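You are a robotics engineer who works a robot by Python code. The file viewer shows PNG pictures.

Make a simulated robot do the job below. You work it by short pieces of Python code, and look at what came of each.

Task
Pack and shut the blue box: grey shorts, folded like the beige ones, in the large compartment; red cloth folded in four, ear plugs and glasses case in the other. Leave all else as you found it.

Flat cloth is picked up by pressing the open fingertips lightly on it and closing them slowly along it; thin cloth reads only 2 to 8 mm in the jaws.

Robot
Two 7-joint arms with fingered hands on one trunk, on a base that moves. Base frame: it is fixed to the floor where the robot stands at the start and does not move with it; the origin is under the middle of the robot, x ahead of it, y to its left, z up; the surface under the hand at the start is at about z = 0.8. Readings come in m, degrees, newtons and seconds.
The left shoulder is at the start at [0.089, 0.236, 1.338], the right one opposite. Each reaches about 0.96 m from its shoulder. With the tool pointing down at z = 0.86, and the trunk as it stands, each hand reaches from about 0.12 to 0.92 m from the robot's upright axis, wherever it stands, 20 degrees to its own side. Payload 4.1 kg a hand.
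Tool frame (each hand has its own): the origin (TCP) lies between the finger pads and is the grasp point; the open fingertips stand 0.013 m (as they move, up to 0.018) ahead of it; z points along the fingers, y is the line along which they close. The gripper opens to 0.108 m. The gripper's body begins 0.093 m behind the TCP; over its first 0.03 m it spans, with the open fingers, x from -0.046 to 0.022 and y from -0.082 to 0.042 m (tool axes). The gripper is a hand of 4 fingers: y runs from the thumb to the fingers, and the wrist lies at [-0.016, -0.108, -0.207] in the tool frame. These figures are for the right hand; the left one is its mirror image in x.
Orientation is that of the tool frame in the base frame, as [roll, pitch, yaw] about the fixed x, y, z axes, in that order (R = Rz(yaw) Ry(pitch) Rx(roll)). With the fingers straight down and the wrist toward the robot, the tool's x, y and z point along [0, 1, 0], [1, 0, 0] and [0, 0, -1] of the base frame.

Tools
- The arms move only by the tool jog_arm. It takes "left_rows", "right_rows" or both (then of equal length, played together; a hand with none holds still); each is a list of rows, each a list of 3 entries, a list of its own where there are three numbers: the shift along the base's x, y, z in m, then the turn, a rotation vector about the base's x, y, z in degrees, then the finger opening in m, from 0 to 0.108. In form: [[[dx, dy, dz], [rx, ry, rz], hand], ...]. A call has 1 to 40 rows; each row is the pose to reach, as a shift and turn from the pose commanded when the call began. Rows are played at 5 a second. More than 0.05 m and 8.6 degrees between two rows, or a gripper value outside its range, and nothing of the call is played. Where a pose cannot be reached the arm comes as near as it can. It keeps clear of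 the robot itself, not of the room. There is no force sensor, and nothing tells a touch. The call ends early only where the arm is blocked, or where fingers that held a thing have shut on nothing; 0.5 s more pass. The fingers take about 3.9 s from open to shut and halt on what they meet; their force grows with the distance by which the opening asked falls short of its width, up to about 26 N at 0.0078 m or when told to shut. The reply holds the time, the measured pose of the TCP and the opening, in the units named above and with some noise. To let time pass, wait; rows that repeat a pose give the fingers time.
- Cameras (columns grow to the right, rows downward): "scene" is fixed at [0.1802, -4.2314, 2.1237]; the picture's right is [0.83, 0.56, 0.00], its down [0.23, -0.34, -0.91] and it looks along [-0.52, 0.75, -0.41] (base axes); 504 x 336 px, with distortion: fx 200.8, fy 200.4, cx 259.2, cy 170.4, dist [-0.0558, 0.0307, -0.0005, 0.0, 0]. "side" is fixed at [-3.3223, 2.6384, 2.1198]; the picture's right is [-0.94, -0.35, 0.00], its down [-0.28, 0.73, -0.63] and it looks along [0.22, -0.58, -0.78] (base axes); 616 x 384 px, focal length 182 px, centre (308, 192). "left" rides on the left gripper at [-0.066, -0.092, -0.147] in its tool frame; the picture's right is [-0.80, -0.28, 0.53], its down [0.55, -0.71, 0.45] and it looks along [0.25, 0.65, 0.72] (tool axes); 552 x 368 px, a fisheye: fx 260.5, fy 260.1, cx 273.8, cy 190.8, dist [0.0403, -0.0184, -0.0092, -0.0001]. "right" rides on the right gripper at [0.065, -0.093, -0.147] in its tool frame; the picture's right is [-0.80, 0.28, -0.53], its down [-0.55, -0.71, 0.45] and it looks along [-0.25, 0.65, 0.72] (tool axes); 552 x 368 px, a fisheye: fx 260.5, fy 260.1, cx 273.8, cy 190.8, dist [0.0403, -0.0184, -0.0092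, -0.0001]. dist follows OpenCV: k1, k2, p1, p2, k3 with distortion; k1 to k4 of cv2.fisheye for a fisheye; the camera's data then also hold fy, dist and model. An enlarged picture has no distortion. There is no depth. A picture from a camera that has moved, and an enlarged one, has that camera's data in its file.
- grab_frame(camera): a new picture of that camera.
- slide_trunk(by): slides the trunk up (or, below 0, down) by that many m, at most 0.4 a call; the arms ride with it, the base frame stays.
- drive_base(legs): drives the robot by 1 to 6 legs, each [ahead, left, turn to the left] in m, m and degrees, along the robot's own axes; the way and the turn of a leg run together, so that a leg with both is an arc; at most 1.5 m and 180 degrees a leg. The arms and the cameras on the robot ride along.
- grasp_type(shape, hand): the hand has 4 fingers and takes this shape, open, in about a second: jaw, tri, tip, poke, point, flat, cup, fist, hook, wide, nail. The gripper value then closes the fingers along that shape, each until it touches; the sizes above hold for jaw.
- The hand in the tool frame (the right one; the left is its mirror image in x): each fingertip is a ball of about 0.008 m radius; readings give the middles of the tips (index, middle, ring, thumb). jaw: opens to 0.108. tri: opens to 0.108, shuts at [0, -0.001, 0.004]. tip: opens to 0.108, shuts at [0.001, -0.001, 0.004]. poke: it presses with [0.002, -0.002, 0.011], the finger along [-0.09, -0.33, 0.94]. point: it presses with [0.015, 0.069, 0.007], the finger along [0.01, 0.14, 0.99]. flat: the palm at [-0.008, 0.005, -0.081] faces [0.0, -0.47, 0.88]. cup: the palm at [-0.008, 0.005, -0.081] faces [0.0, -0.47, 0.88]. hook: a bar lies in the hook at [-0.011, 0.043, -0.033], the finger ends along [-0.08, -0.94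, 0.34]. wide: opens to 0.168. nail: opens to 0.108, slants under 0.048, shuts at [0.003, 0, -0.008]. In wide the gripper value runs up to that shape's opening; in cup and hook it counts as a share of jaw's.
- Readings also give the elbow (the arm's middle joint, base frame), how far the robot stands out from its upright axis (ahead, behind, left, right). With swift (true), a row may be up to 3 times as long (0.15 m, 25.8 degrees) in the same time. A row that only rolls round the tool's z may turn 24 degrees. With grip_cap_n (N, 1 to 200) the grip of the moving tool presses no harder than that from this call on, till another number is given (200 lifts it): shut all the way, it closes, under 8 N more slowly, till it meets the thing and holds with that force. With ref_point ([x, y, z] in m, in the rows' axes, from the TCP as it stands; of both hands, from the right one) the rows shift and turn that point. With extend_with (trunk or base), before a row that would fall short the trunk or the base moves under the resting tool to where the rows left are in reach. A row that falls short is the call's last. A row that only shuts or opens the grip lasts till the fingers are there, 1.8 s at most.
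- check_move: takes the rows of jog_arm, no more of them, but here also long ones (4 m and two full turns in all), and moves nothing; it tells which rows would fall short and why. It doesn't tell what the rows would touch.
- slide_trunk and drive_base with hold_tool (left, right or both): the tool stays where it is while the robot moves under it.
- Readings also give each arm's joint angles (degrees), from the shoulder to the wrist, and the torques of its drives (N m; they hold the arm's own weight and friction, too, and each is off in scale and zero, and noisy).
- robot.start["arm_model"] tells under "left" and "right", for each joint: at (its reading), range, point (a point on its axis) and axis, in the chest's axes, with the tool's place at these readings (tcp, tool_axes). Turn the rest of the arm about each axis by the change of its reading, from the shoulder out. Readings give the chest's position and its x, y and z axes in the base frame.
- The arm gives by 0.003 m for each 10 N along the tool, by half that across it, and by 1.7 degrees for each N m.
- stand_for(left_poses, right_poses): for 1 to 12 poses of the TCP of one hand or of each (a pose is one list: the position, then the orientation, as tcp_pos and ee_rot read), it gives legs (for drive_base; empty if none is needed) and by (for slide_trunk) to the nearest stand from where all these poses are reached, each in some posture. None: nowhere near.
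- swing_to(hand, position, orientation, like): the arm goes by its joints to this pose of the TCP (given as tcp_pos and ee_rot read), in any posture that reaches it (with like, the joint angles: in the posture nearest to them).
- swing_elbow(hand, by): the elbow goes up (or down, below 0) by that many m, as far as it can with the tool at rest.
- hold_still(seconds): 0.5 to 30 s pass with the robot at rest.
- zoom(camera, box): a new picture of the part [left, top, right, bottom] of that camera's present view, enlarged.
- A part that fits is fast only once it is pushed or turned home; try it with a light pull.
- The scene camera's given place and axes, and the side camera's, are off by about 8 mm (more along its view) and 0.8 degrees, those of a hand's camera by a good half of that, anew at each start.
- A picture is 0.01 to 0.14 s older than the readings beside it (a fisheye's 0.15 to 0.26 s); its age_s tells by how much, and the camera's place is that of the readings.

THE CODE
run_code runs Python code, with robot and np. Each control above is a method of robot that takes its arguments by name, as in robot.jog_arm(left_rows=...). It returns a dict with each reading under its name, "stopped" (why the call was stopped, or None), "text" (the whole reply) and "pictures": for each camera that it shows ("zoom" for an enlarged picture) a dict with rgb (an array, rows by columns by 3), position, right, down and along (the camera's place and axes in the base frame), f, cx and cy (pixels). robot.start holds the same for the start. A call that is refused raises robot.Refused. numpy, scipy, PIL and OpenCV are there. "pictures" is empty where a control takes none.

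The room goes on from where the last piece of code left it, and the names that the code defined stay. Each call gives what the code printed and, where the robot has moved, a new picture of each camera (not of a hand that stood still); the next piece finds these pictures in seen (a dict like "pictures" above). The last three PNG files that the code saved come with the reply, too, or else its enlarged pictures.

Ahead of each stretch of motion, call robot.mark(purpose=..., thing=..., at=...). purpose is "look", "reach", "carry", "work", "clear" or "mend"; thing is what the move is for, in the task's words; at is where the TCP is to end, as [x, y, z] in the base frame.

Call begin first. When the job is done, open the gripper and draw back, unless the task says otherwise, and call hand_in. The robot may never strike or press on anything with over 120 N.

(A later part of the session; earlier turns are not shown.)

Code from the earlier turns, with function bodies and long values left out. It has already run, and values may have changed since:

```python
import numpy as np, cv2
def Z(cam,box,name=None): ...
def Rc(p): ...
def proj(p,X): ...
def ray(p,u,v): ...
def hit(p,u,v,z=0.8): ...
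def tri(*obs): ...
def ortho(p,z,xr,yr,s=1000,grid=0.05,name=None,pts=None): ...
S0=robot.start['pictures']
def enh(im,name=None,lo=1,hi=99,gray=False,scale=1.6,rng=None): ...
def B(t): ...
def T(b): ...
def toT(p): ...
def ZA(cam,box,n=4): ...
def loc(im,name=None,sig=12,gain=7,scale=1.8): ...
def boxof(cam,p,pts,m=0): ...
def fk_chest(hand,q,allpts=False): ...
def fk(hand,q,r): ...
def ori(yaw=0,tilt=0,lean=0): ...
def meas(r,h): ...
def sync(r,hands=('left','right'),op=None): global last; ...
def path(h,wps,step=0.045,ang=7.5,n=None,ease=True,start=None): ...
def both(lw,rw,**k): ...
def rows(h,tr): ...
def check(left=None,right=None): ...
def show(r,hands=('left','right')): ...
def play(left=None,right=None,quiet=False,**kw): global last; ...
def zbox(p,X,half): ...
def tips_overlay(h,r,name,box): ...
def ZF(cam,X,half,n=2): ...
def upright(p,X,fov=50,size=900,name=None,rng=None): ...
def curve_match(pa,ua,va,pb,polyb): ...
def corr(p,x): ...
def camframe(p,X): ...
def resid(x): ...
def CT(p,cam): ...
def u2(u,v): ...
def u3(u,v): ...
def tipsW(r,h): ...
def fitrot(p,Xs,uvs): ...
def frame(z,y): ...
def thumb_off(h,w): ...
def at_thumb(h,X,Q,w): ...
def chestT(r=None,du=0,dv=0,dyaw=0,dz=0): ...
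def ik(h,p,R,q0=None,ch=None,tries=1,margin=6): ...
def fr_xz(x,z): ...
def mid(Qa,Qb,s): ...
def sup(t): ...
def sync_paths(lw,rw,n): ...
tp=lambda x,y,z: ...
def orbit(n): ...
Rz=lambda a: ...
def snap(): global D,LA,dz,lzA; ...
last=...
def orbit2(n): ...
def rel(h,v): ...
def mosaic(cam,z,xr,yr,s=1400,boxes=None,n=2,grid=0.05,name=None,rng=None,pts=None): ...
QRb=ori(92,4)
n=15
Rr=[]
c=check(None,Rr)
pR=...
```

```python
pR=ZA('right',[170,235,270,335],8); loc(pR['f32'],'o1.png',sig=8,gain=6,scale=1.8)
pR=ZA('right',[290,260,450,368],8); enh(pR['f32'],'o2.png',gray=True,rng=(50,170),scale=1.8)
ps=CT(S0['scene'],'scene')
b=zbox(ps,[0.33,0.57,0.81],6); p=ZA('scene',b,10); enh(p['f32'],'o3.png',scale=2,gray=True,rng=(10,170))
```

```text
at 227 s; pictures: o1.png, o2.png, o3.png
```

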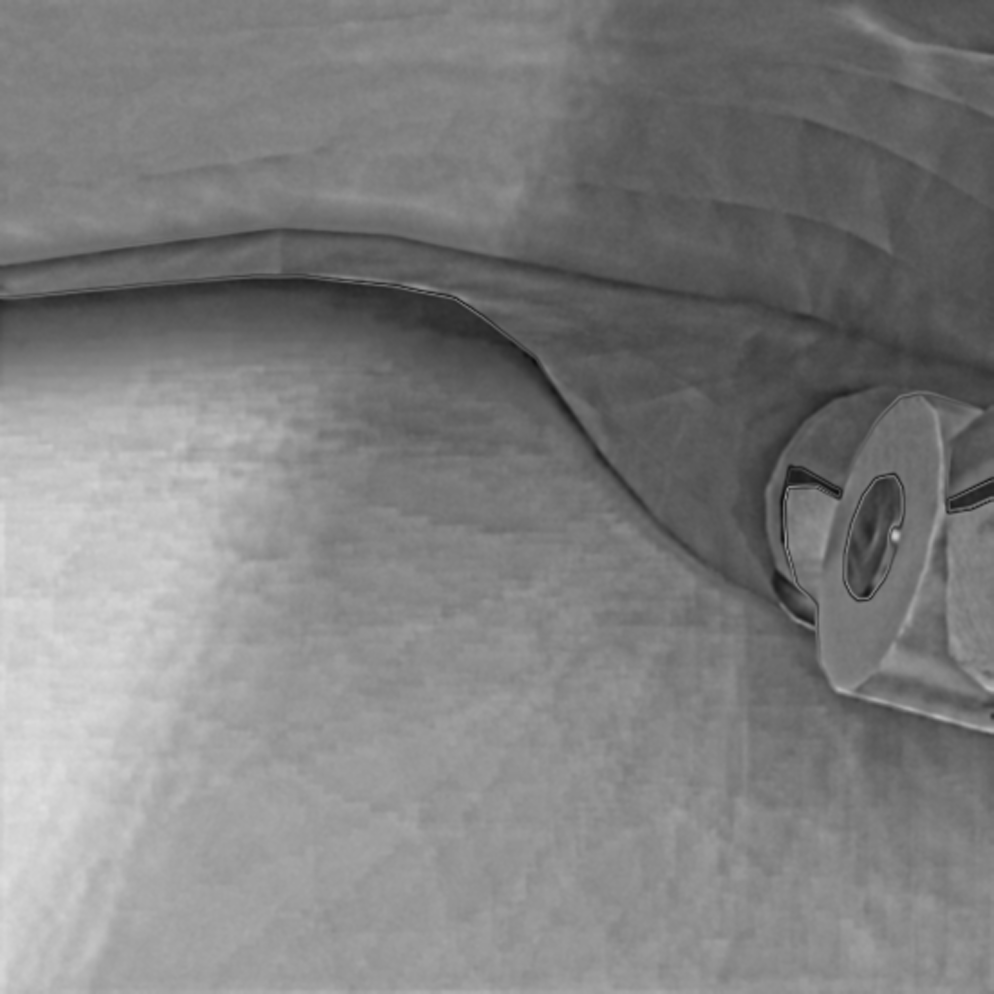

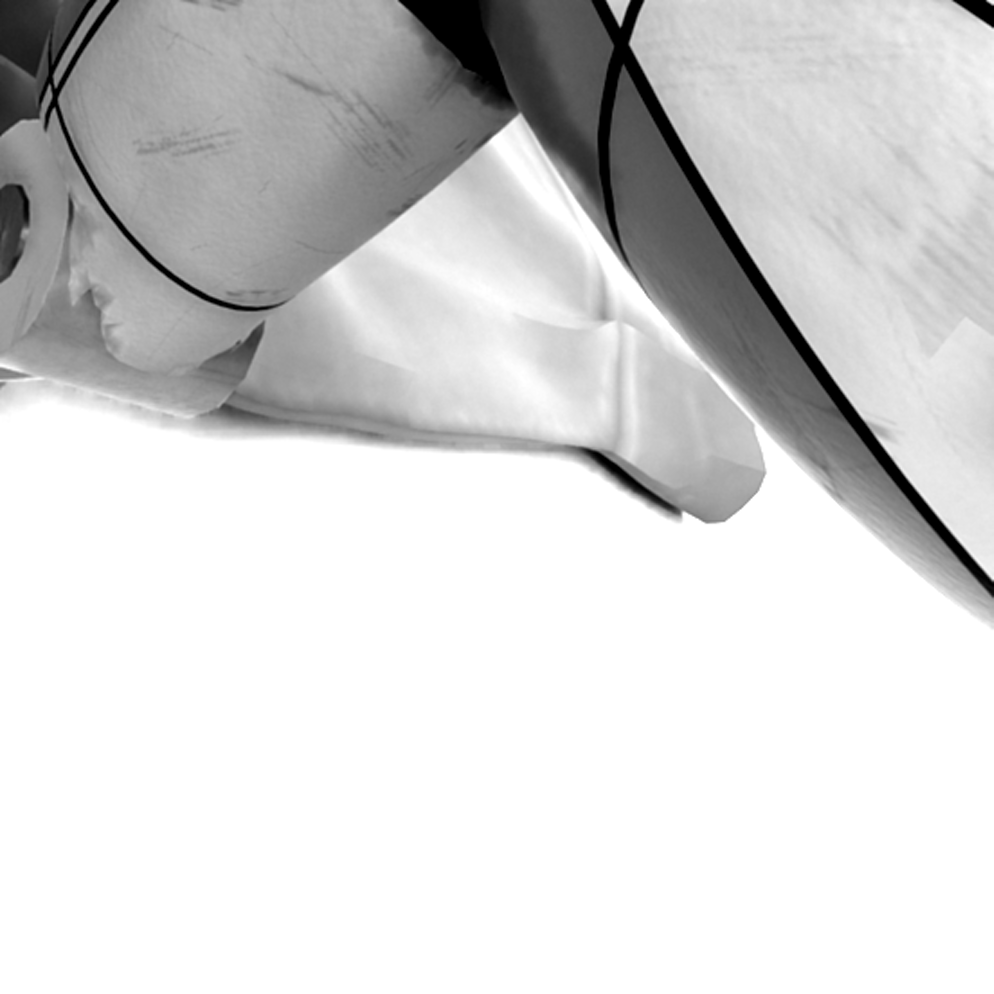

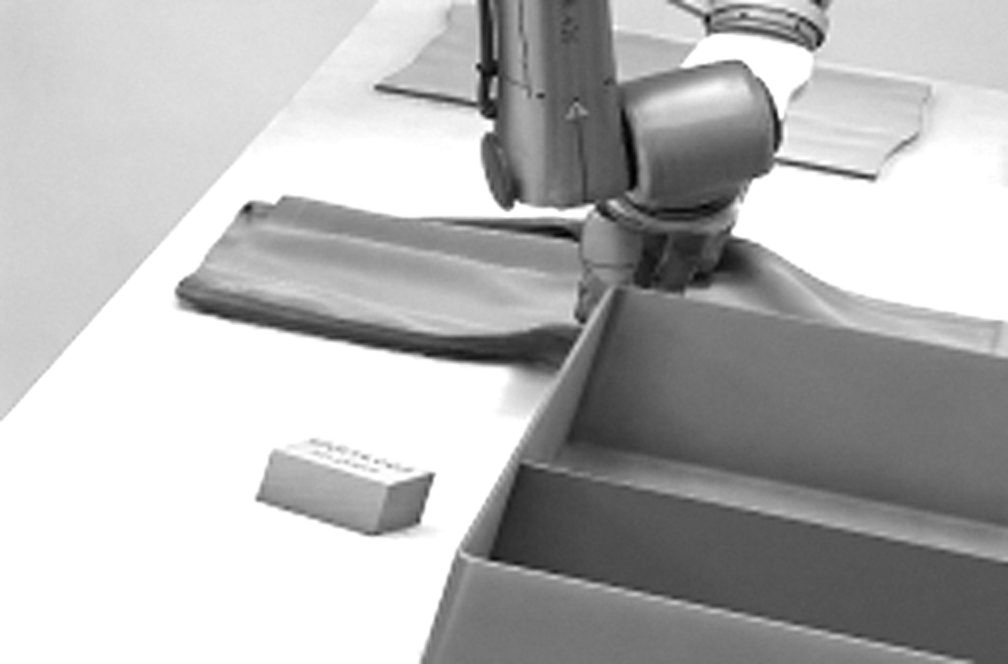

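```python
robot.mark(purpose='mend',thing='grey shorts: lift the upper edge to uncover the lower one',at=B([0.445,0.635,0.85]).tolist())
Rr=[]
for w,tl,v,z in ((0.0415,12,0.567,0.809),(0.036,10,0.567,0.809),(0.0305,6,0.567,0.809),(0.027,1,0.567,0.809),(0.0215,1,0.57,0.809),(0.016,1,0.573,0.809),(0.0105,1,0.576,0.809),(0.005,1,0.579,0.809),(0,1,0.582,0.809),(0,1,0.582,0.809),(0,1,0.582,0.809)):
    Rr.append(at_thumb('right',[0.444,v,z],ori(92,tl),w))
Q=ori(92,1)
Rr+=[[np.array(p),Q,0] for p in ([0.445,0.592,0.822],[0.445,0.603,0.84],[0.445,0.62,0.85],[0.445,0.635,0.852])]
c=check(None,Rr)
if 'every row' in c['text']:
    r=play(None,Rr)
    print([T(t).round(4) for t in tipsW(last,'right')])
    im1,_=mosaic('right',0.804,(0.20,0.70),(0.48,0.72),s=2000,boxes=[[170,170,370,340],[60,150,260,320]],n=4,grid=0.02,rng=(20,150),name='o1.png',pts=[T(t) for t in tipsW(last,'right')])
    pR=ZA('right',[130,170,370,368],4); enh(pR['f32'],'o2.png',gray=True,rng=(20,150),scale=1.7)
    ps=CT(S0['scene'],'scene')
    b=zbox(ps,[0.33,0.57,0.81],6); p=ZA('scene',b,6); enh(p['f32'],'o3.png',scale=2,gray=True,rng=(10,170))
```

```text
CHECK every row is in reach
right fingertips at the last pose, as now bent (base frame): [[0.512, 0.608, 0.849], [0.531, 0.606, 0.849], [0.549, 0.605, 0.853], [0.519, 0.541, 0.85]]
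right T [0.4444 0.6355 0.8529] err [-0.0006  0.0005  0.0009] rot err 0.3 w 0.0 q [86.3, 34.3, -134.8, 95.1, 26.1, 15.5, 39.6] tq [26.69, 9.63, 6.42, -0.77, -0.08, 1.1, 0.04] elbow [0.33 0.36 1.33]
t 230.6 stopped None
[array([0.4354, 0.6445, 0.8478]), array([0.4536, 0.6434, 0.8486]), array([0.4721, 0.6383, 0.8527]), array([0.4424, 0.6321, 0.8513])]
at 231 s; pictures: scene, right, side, o1.png, o2.png, o3.png
```

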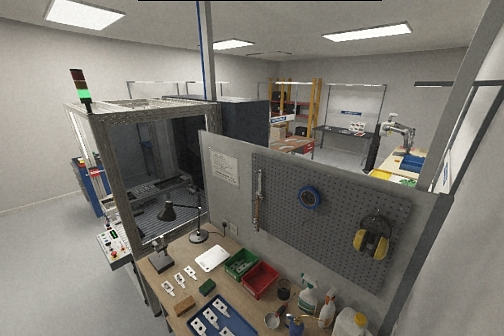

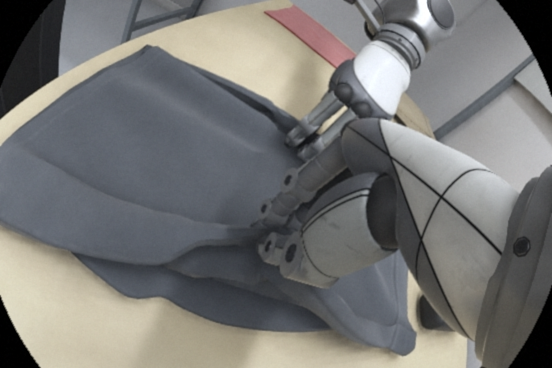

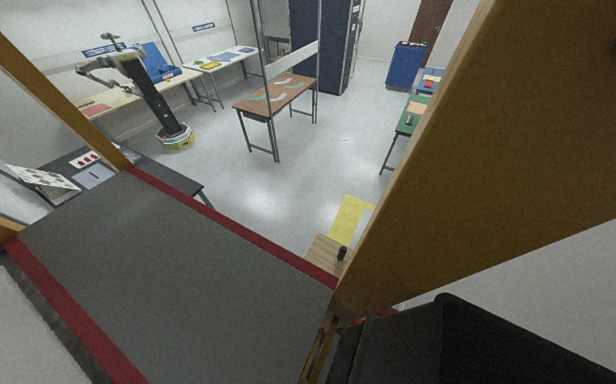

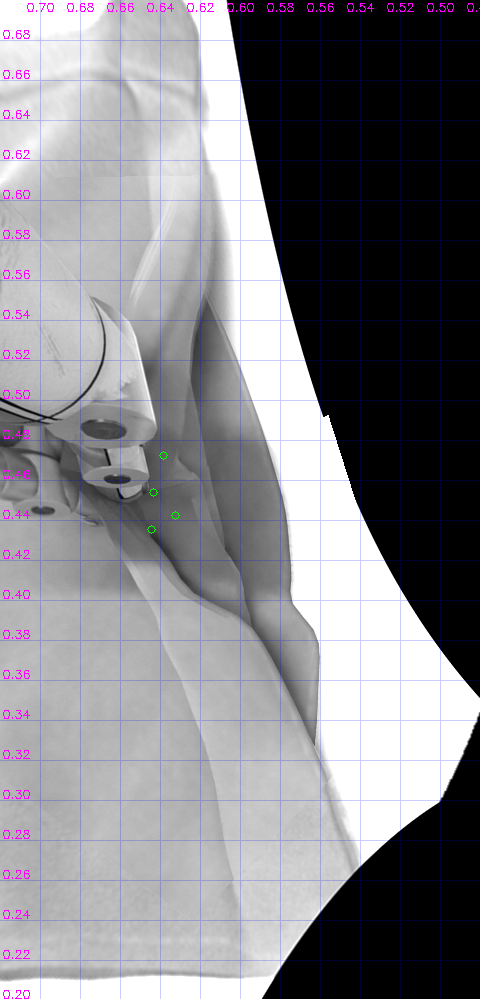

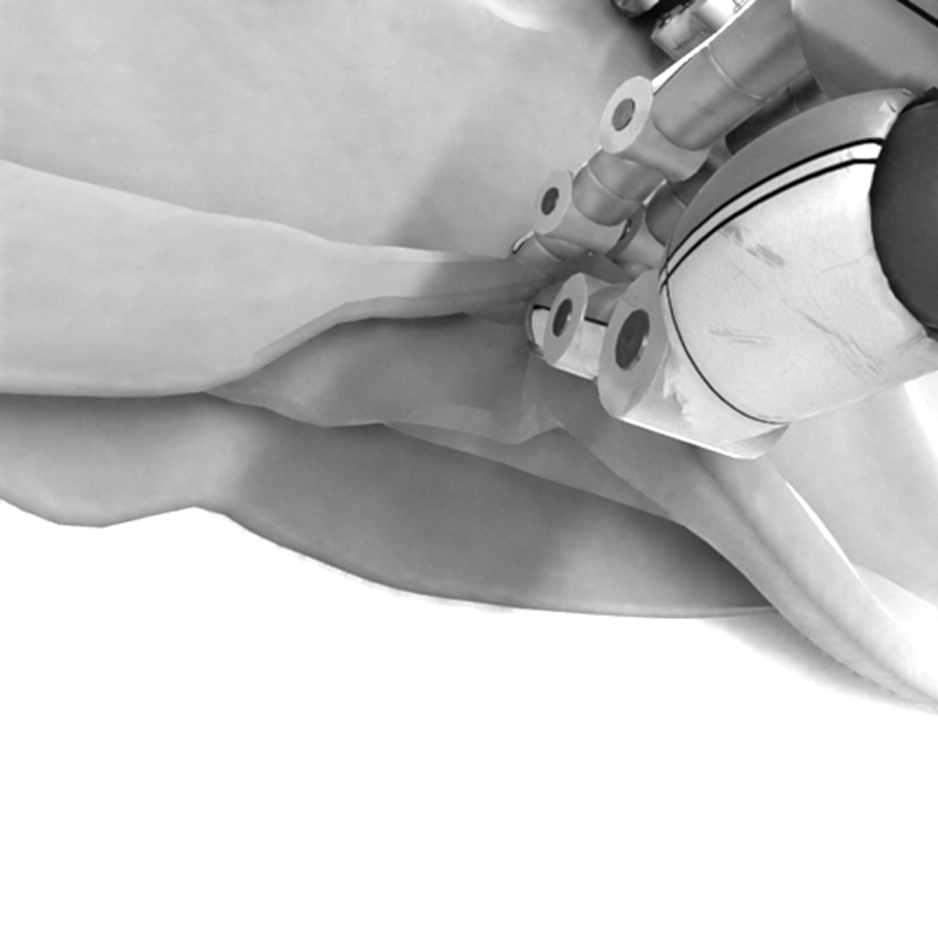

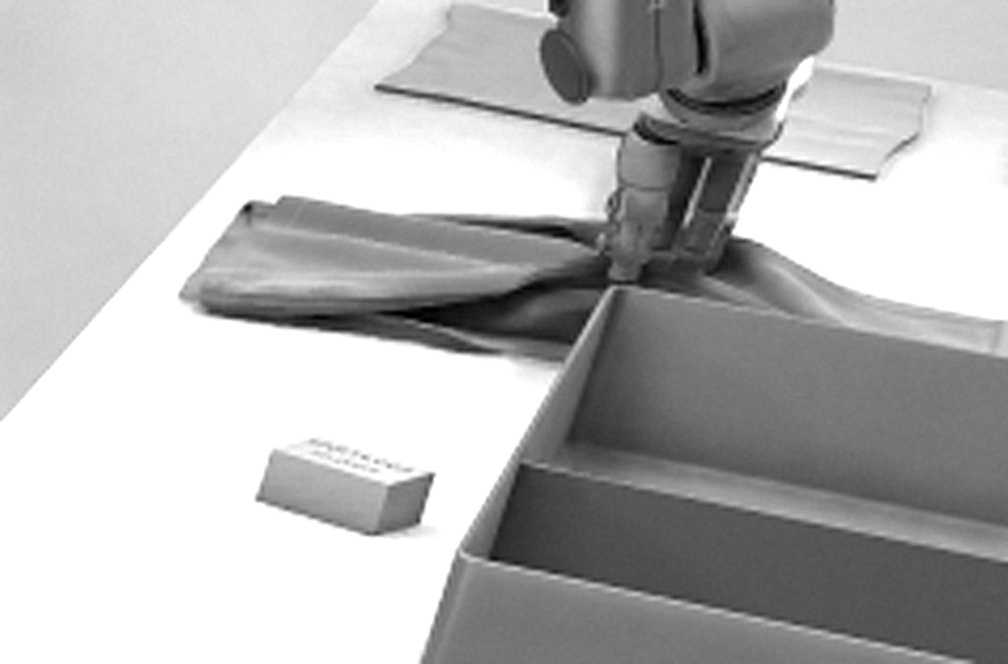

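```python
def at_finger(h,X,Q,w): return [np.array(X)-Q@np.array([0,w/2+0.008,0.004]),Q,w]
robot.mark(purpose='mend',thing='grey shorts: pinch both outer edges',at=B([0.445,0.62,0.82]).tolist())
Rr=[]
for w,tl,v,z in ((0,-2,0.646,0.838),(0,-6,0.648,0.825),(0,-10,0.648,0.816),(0,-12,0.648,0.8125),(0.012,-13,0.648,0.8115),(0.0175,-13,0.648,0.8115),(0.023,-13,0.648,0.8115),(0.0285,-13,0.648,0.8115),(0.034,-13,0.648,0.8115),(0.0395,-13,0.648,0.8115),(0.045,-12,0.648,0.8115),(0.048,-11,0.648,0.8115)):
    Rr.append(at_finger('right',[0.445,v,z],ori(92,tl),w))
c=check(None,Rr)
if 'every row' in c['text']:
    r=play(None,Rr)
    print([T(t).round(4) for t in tipsW(last,'right')])
    im1,_=mosaic('right',0.804,(0.20,0.70),(0.48,0.72),s=2000,boxes=[[170,170,370,340],[60,150,260,320]],n=4,grid=0.02,rng=(20,150),name='o1.png',pts=[T(t) for t in tipsW(last,'right')])
    pR=ZA('right',[150,170,350,350],4); enh(pR['f32'],'o2.png',gray=True,rng=(20,150),scale=1.7)
```

```text
CHECK every row is in reach
right fingertips at the last pose, as now bent (base frame): [[0.506, 0.566, 0.816], [0.528, 0.563, 0.816], [0.546, 0.557, 0.821], [0.515, 0.555, 0.822]]
right T [0.446  0.6171 0.8222] err [-0.     -0.0003  0.0007] rot err 0.1 w 0.0444 q [90.2, 26.8, -142.4, 93.6, 27.1, 9.0, 44.4] tq [25.83, 9.56, 4.64, 0.17, -0.11, 0.88, 0.04] elbow [0.35 0.41 1.34]
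t 234.1 stopped None
[array([0.4363, 0.6447, 0.8129]), array([0.4557, 0.6466, 0.8116]), array([0.4734, 0.6484, 0.8159]), array([0.4496, 0.5867, 0.8252])]
at 234 s; pictures: scene, right, side, o1.png, o2.png
```

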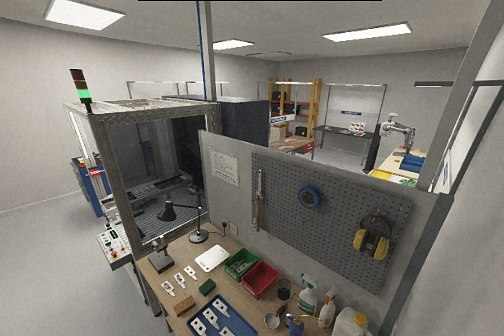

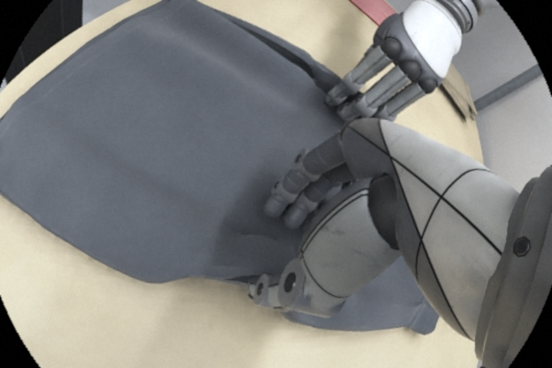

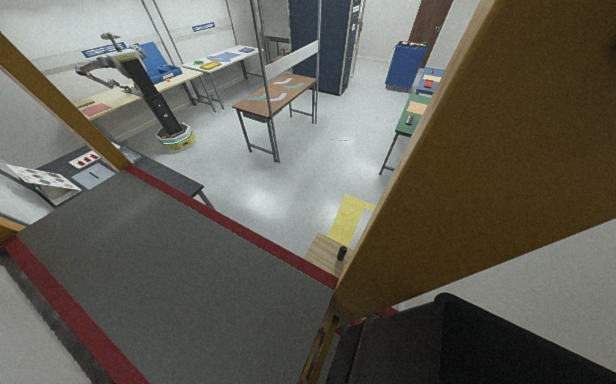

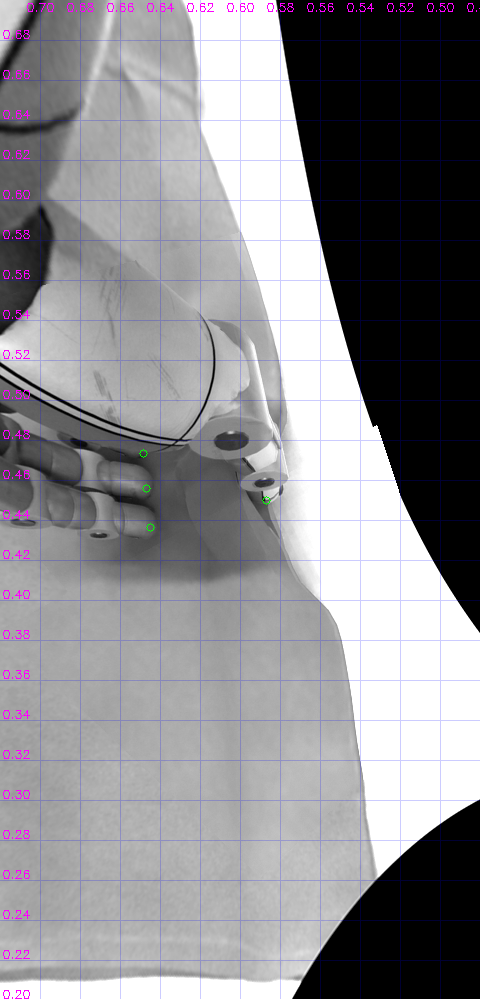

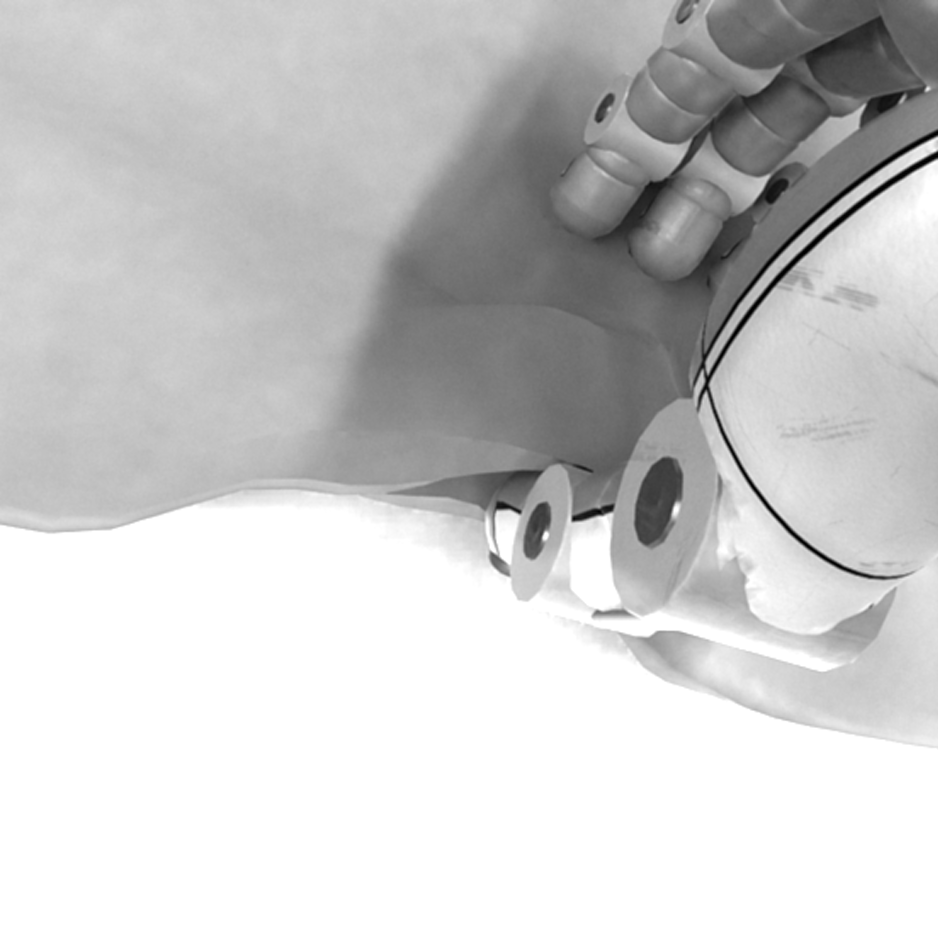

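```python
robot.mark(purpose='mend',thing='grey shorts: pinch both outer edges',at=B([0.445,0.617,0.813]).tolist())
Rr=[]
for w,tl,v,z in ((0.048,-7,0.648,0.8115),(0.048,-3,0.648,0.811),(0.048,1,0.648,0.8105)):
    Rr.append(at_finger('right',[0.445,v,z],ori(92,tl),w))
r=play(None,Rr)
print([T(t).round(4) for t in tipsW(last,'right')])
im1,_=mosaic('right',0.803,(0.36,0.54),(0.54,0.68),s=5000,boxes=[[200,200,320,320]],n=6,grid=0.01,rng=(20,170),name='o1.png',pts=[T(t) for t in tipsW(last,'right')])
pR=ZA('right',[200,230,300,330],8); loc(pR['f32'],'o2.png',sig=8,gain=5,scale=1.8)
```

```text
right T [0.4454 0.6165 0.8156] err [-0.0007  0.0005  0.0017] rot err 0.4 w 0.0483 q [81.8, 33.4, -135.4, 89.5, 25.6, 18.0, 37.3] tq [23.22, 9.5, 5.23, 0.61, -0.24, 0.79, -0.01] elbow [0.33 0.35 1.3 ]
t 235.4 stopped None
[array([0.4344, 0.6481, 0.8119]), array([0.4525, 0.6472, 0.8121]), array([0.472 , 0.6501, 0.8163]), array([0.4489, 0.5843, 0.8119])]
at 235 s; pictures: scene, right, side, o1.png, o2.png
```

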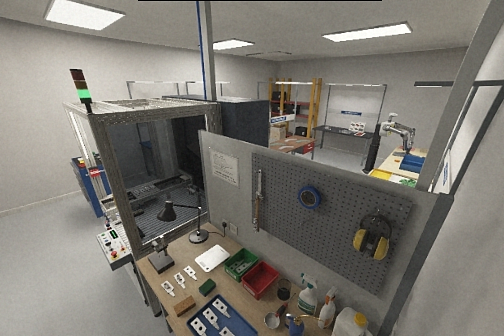

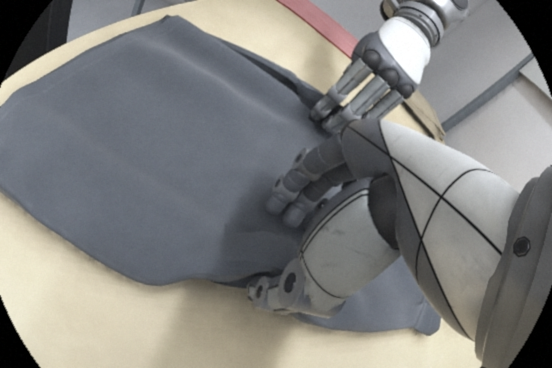

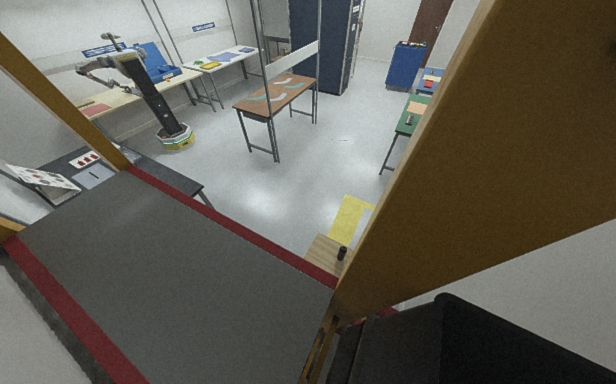

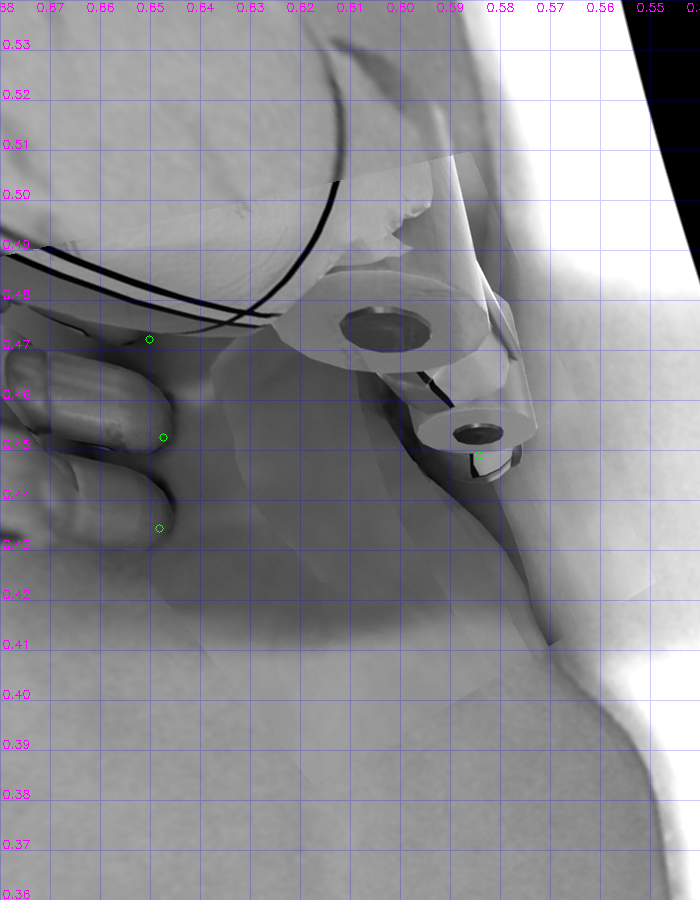

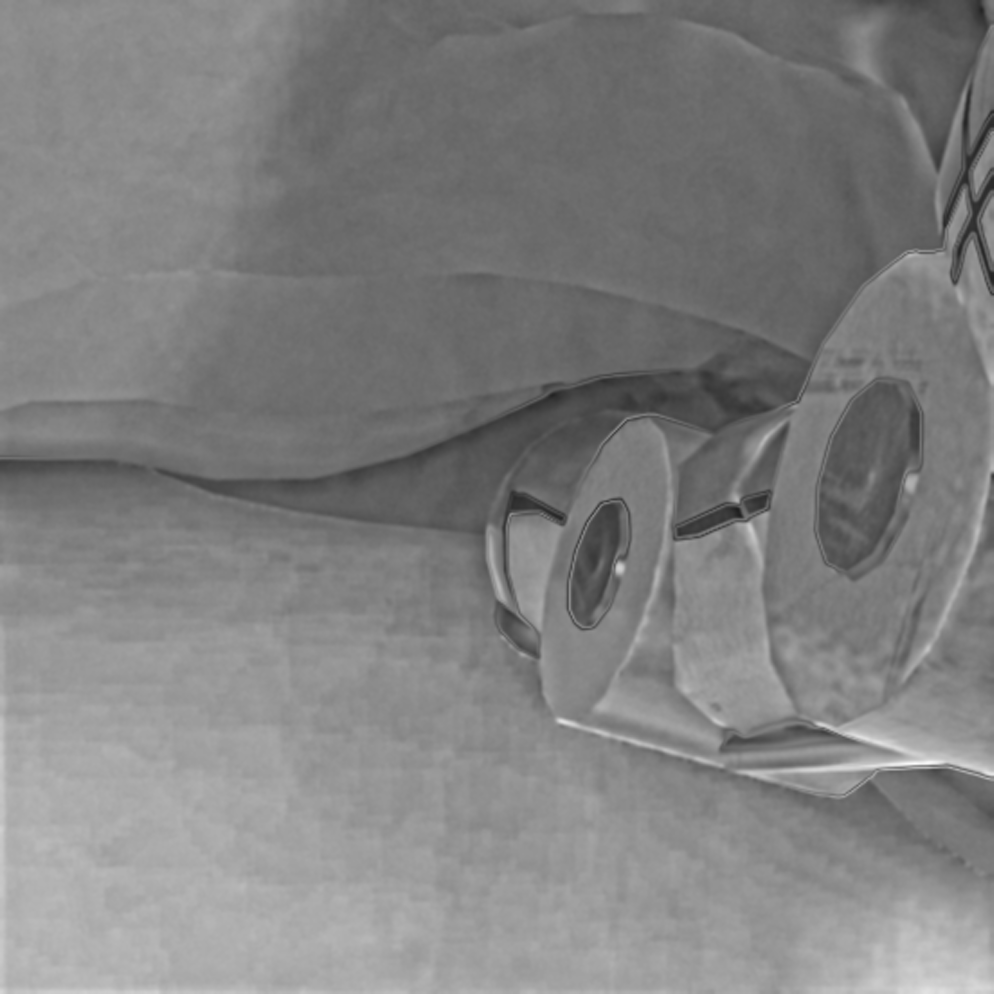

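```python
robot.mark(purpose='mend',thing='grey shorts: pinch both outer edges',at=B([0.445,0.63,0.813]).tolist())
Rr=[]
n=9
for i in range(1,n+1):
    w=max(0,0.048-0.0055*i); s=i/n
    Rr.append(at_finger('right',[0.445,0.648-0.008*s,0.8105-0.0005*s],ori(92,2+6*s),w))
Rr+=[Rr[-1]]*2
r=play(None,Rr)
print([T(t).round(4) for t in tipsW(last,'right')])
pR=ZA('right',[170,180,330,330],4); enh(pR['f32'],'o1.png',gray=True,rng=(20,150),scale=1.7)
robot.mark(purpose='work',thing='grey shorts: lift at mid-length so they fold across',at=B([0.445,0.625,0.865]).tolist())
L,Rr=sync_paths([([0.445,0.798,0.865],ori(-90,0),0)],[([0.445,0.625,0.865],ori(92,3),0)],4)
r=play(L,Rr)
pR=ZA('right',[130,170,370,368],4); enh(pR['f32'],'o2.png',gray=True,rng=(20,150),scale=1.7)
ps=CT(S0['scene'],'scene')
b=zbox(ps,[0.33,0.57,0.81],6); p=ZA('scene',b,6); enh(p['f32'],'o3.png',scale=2,gray=True,rng=(10,170))
```

```text
right T [0.445 0.631 0.815] err [-0.0003 -0.0005  0.0022] rot err 0.2 w 0.011 q [77.8, 34.6, -131.7, 87.5, 27.4, 22.8, 33.0] tq [24.33, 9.73, 5.95, 0.93, -0.11, 0.99, 0.07] elbow [0.32 0.34 1.27]
t 238.1 stopped None
[array([0.4361, 0.6477, 0.8135]), array([0.454 , 0.6458, 0.8129]), array([0.4728, 0.6409, 0.8158]), array([0.4421, 0.6288, 0.8156])]
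left T [0.4455 0.7967 0.8647] err [ 0.0005 -0.0013 -0.0003] rot err 0.3 w 0.0057 q [75.4, 52.5, -123.4, 102.9, -18.8, 2.5, 85.1] tq [20.11, 6.99, 6.71, 2.09, 0.12, 0.21, -0.03] elbow [0.41 1.14 1.31]
right T [0.4445 0.6255 0.8656] err [-0.0005  0.0005  0.0006] rot err 0.4 w 0.0094 q [86.6, 36.8, -134.6, 96.1, 26.2, 17.9, 38.1] tq [26.54, 9.56, 6.31, -0.37, -0.13, 1.13, 0.08] elbow [0.32 0.34 1.34]
t 239.4 stopped None
at 240 s; pictures: scene, right, left, side, o1.png, o2.png, o3.png
```

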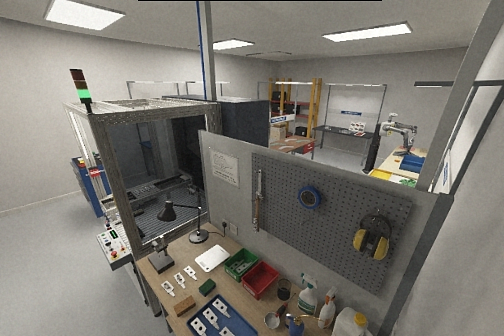

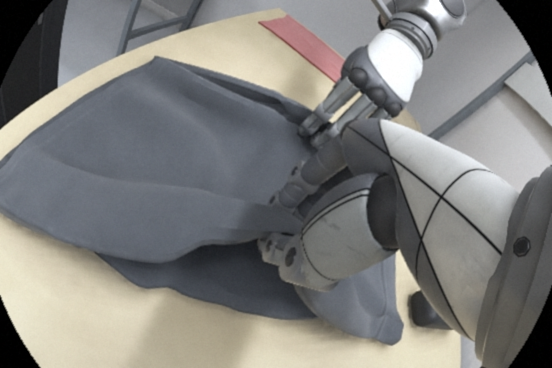

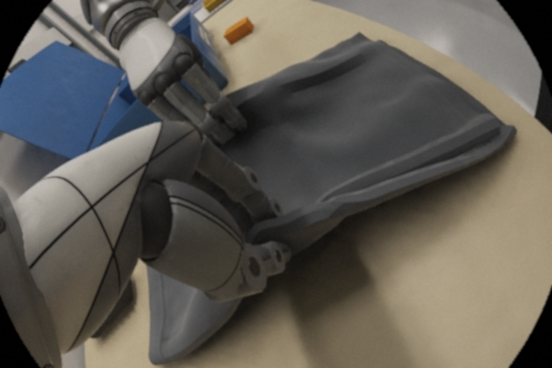

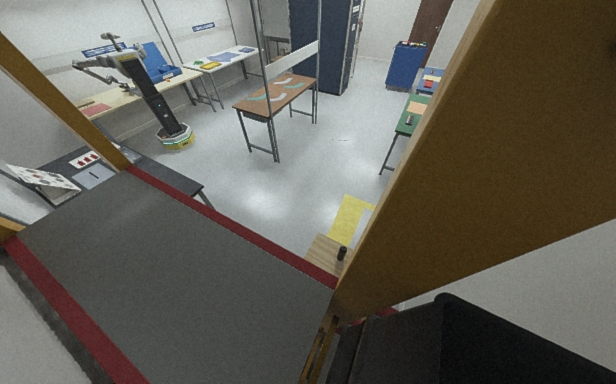

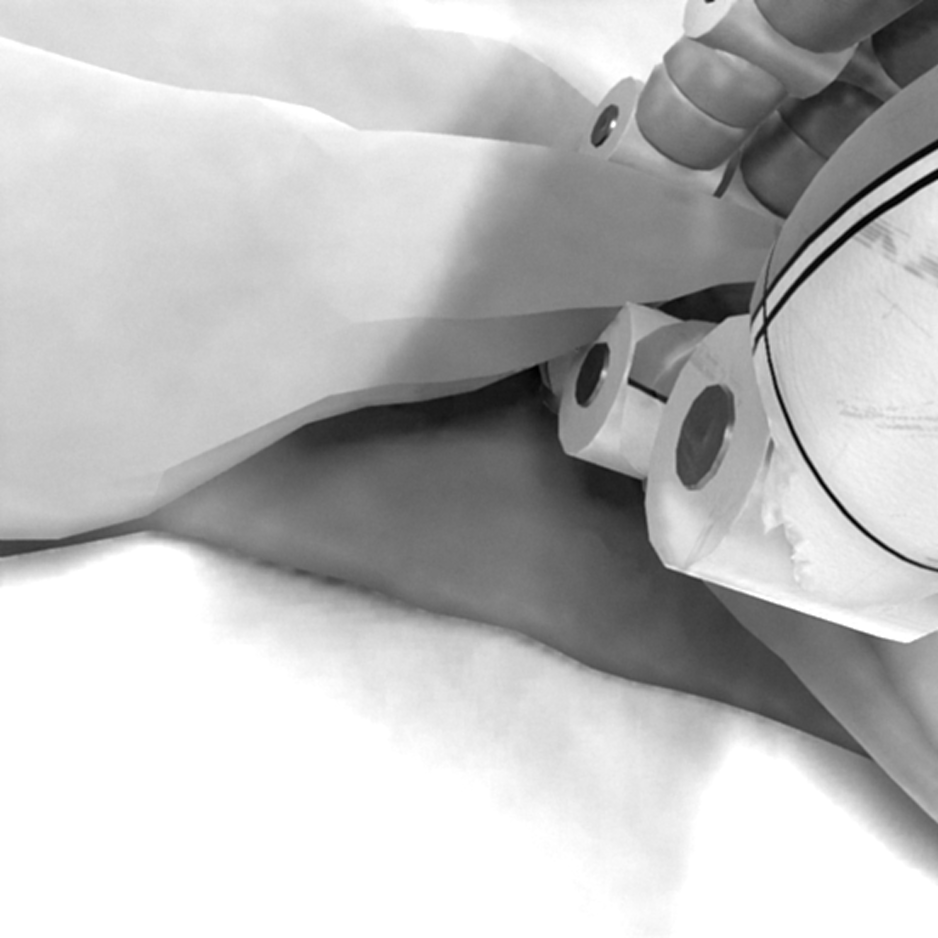

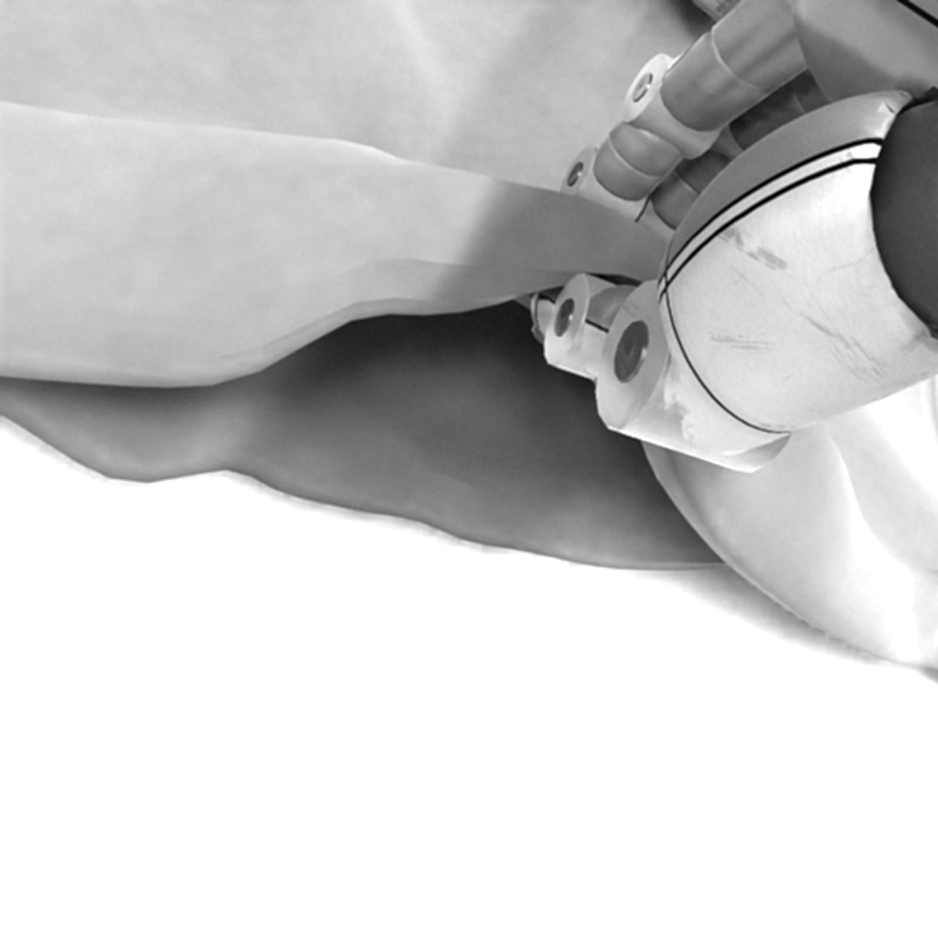

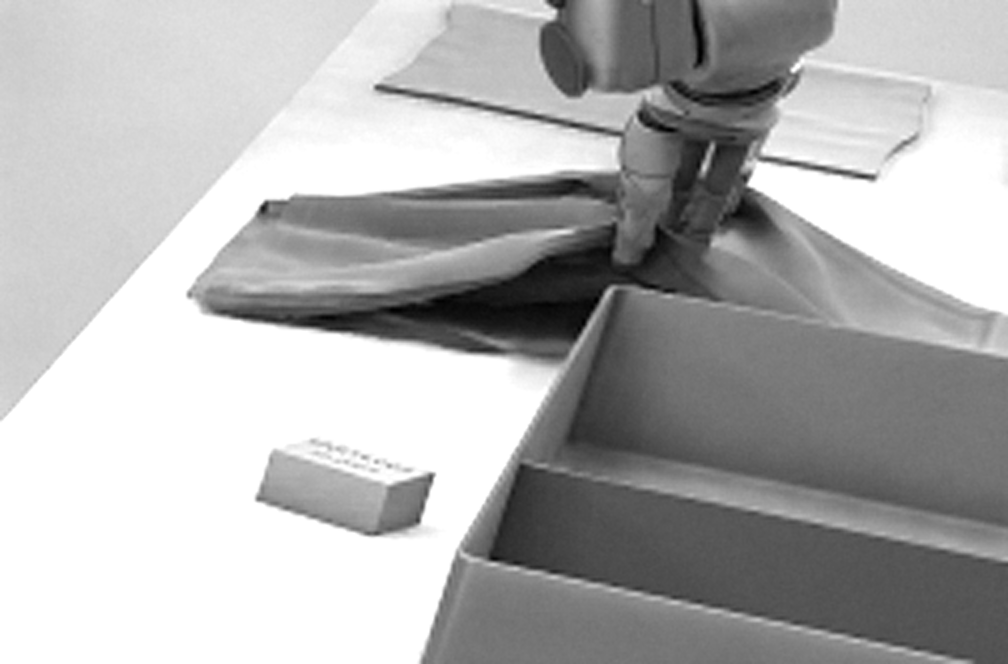

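```python
robot.mark(purpose='mend',thing='grey shorts: uncover the lower leg and pinch both',at=B([0.445,0.641,0.815]).tolist())
Rr=[]
seq=[(0,2,0.655,0.858),(0,0,0.675,0.843),(0,-4,0.685,0.825),(0,-7,0.687,0.815)]
seq+=[(w,-8,0.687,0.8125) for w in np.arange(0.012,0.073,0.0055)]
seq+=[(0.073,-4,0.687,0.8125),(0.073,1,0.687,0.812),(0.073,4,0.687,0.8115)]
for w,tl,v,z in seq: Rr.append(at_finger('right',[0.445,v,z],ori(92,tl),float(w)))
L=path('left',[([0.445,0.803,0.83],ori(-90,12),0)],n=4)
c=check(L+[L[-1]]*(len(Rr)-4),Rr)
if 'every row' in c['text']:
    r=play(L,Rr)
    print([T(t).round(4) for t in tipsW(last,'right')])
    im1,_=mosaic('right',0.803,(0.33,0.57),(0.54,0.72),s=4000,boxes=[[180,180,340,340]],n=6,grid=0.01,rng=(20,170),name='o1.png',pts=[T(t) for t in tipsW(last,'right')])
    pR=ZA('right',[170,210,310,350],8); loc(pR['f32'],'o2.png',sig=8,gain=5,scale=1.8)
```

```text
CHECK every row is in reach
left fingertips at the last pose, as now bent (base frame): [[0.529, 0.73, 0.828], [0.548, 0.728, 0.828], [0.567, 0.733, 0.832], [0.538, 0.746, 0.83]]
right fingertips at the last pose, as now bent (base frame): [[0.516, 0.6, 0.809], [0.532, 0.595, 0.809], [0.55, 0.589, 0.814], [0.518, 0.582, 0.814]]
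left T [0.445  0.8023 0.8307] err [ 0.     -0.0007  0.0007] rot err 0.2 w 0.0025 q [51.1, 55.8, -98.9, 95.0, -23.7, 12.7, 73.7] tq [17.28, 8.76, 8.17, 3.57, 0.4, 0.52, 0.03] elbow [0.35 1.2  1.2 ]
right T [0.4461 0.6425 0.8159] err [-0.0004  0.0001  0.0035] rot err 0.2 w 0.0741 q [80.2, 32.1, -132.9, 88.5, 26.6, 18.2, 36.5] tq [21.75, 9.49, 4.54, 0.03, -0.28, 0.34, 0.02] elbow [0.33 0.36 1.28]
t 243.9 stopped None
[array([0.4366, 0.6879, 0.8149]), array([0.4545, 0.6883, 0.8141]), array([0.4723, 0.6882, 0.8197]), array([0.4529, 0.5984, 0.8088])]
at 244 s; pictures: scene, right, left, side, o1.png, o2.png
```

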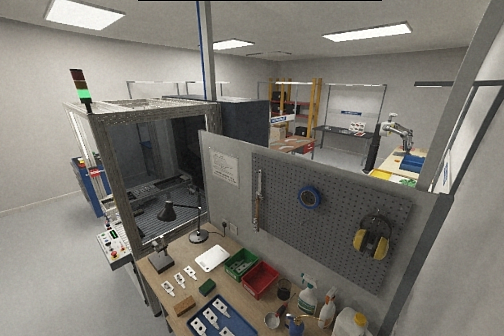

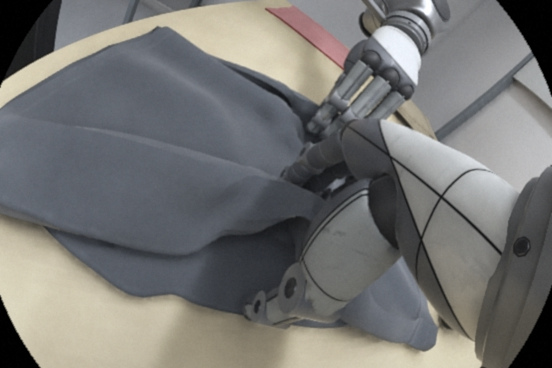

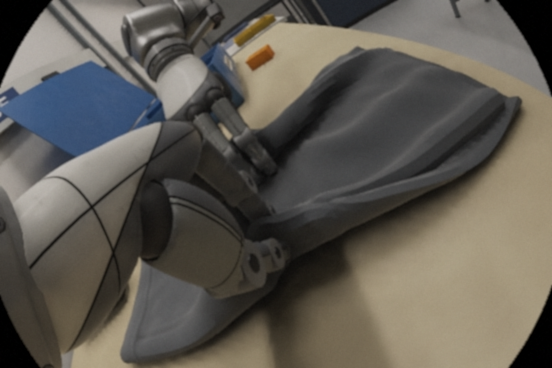

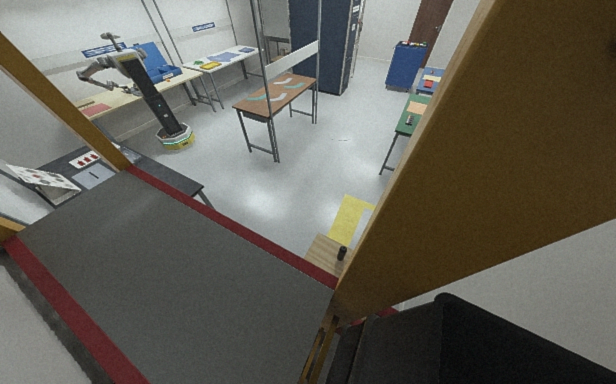

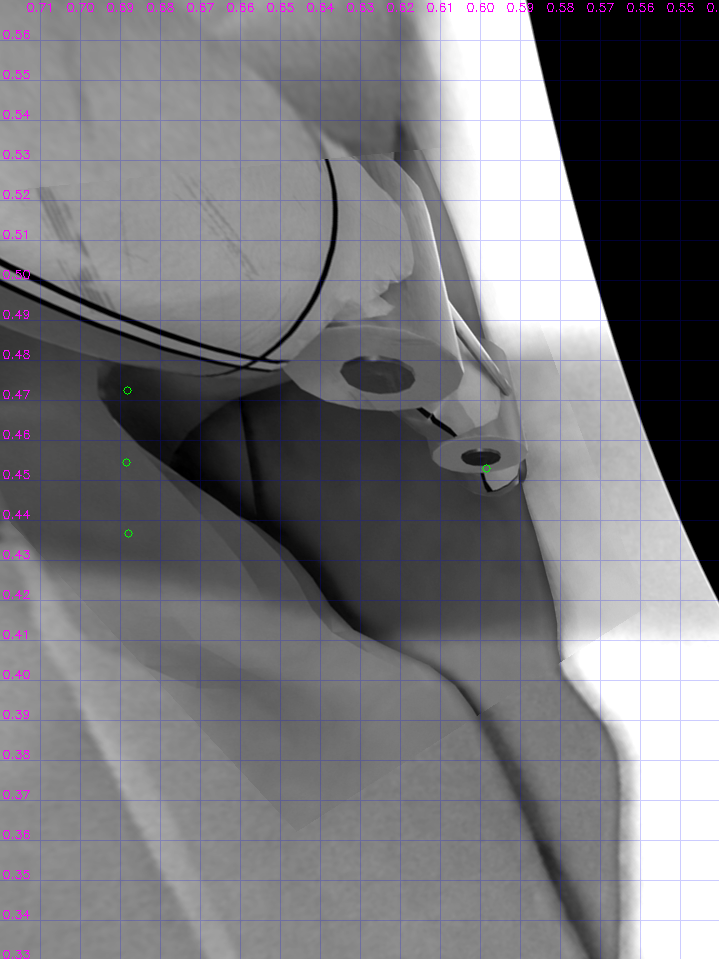

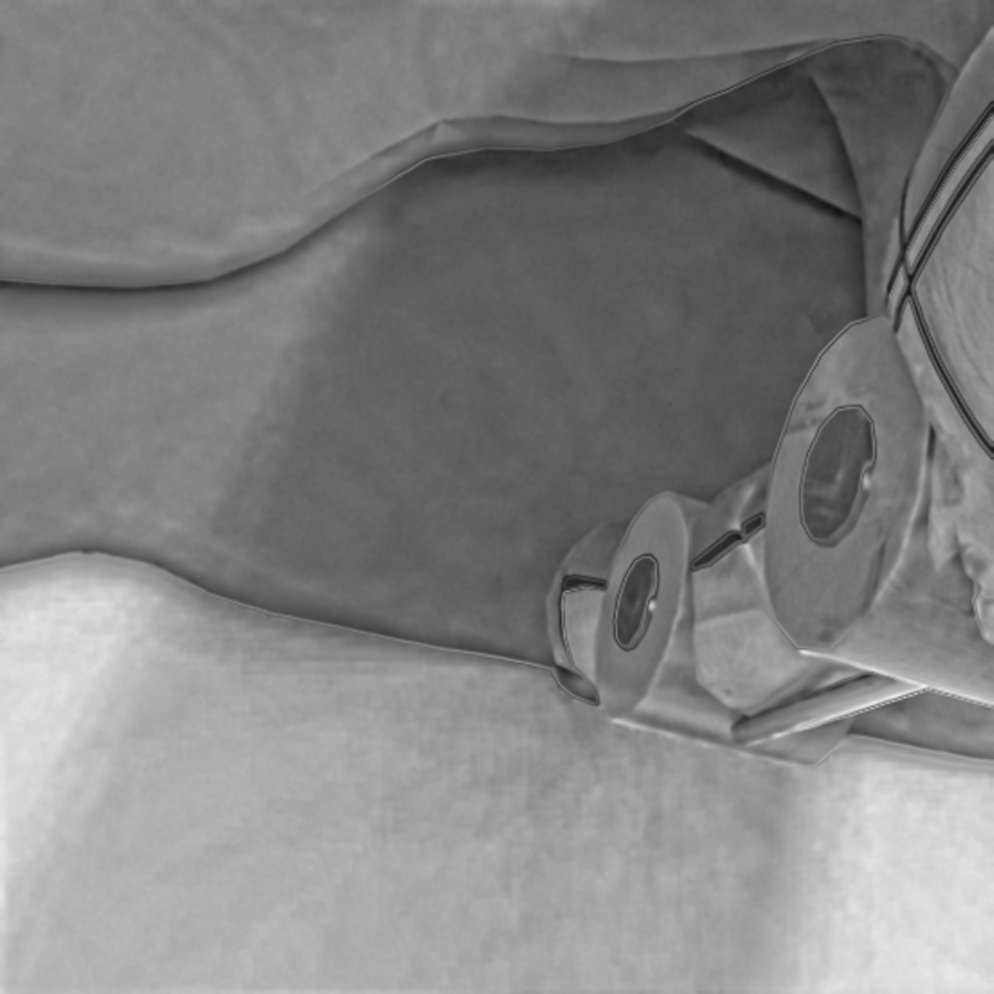

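```python
robot.mark(purpose='mend',thing='grey shorts: pinch both outer edges',at=B([0.445,0.645,0.813]).tolist())
Rr=[]
ws=list(np.arange(0.0675,0.0,-0.0055))+[0,0,0]
for w in ws:
    w=float(max(w,0)); gap=w+0.0155
    vt=0.598+max(0,(0.036-w))*1.05
    tl=min(15,np.degrees(np.arcsin(min(1,0.0075/gap))))
    Rr.append(at_thumb('right',[0.449,vt,0.8048],ori(92,tl),w))
print(np.round([x[0] for x in Rr],4))
r=play(None,Rr)
print([T(t).round(4) for t in tipsW(last,'right')])
pR=ZA('right',[170,180,330,330],4); enh(pR['f32'],'o1.png',gray=True,rng=(20,150),scale=1.7)
im1,_=mosaic('right',0.803,(0.33,0.57),(0.54,0.72),s=4000,boxes=[[180,180,340,340]],n=6,grid=0.01,rng=(20,170),name='o2.png',pts=[T(t) for t in tipsW(last,'right')])
pL=ZA('left',[210,170,390,330],4); enh(pL['f32'],'o3.png',gray=True,rng=(20,110),scale=1.7)
```

```text
[[0.4438 0.6387 0.8115]
 [0.4443 0.6359 0.8115]
 [0.4449 0.6331 0.8115]
 [0.4454 0.6303 0.8115]
 [0.4459 0.6276 0.8115]
 [0.4465 0.6248 0.8115]
 [0.4469 0.6235 0.8115]
 [0.4474 0.6265 0.8115]
 [0.4478 0.6294 0.8114]
 [0.4483 0.6323 0.8114]
 [0.4488 0.6352 0.8113]
 [0.4492 0.6383 0.8105]
 [0.4497 0.6414 0.8098]
 [0.4498 0.6423 0.8096]
 [0.4498 0.6423 0.8096]
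 [0.4498 0.6423 0.8096]]
right T [0.4496 0.6415 0.8128] err [-0.0002 -0.0008  0.0032] rot err 0.2 w 0.0117 q [73.9, 34.6, -128.9, 83.4, 28.9, 29.5, 29.8] tq [23.14, 8.49, 5.21, 0.24, -0.2, 0.46, 0.06] elbow [0.31 0.34 1.25]
t 248.0 stopped None
[array([0.4414, 0.6571, 0.8133]), array([0.4575, 0.6582, 0.8131]), array([0.4774, 0.6533, 0.8148]), array([0.4481, 0.6391, 0.8121])]
at 248 s; pictures: scene, right, side, o1.png, o2.png, o3.png
```

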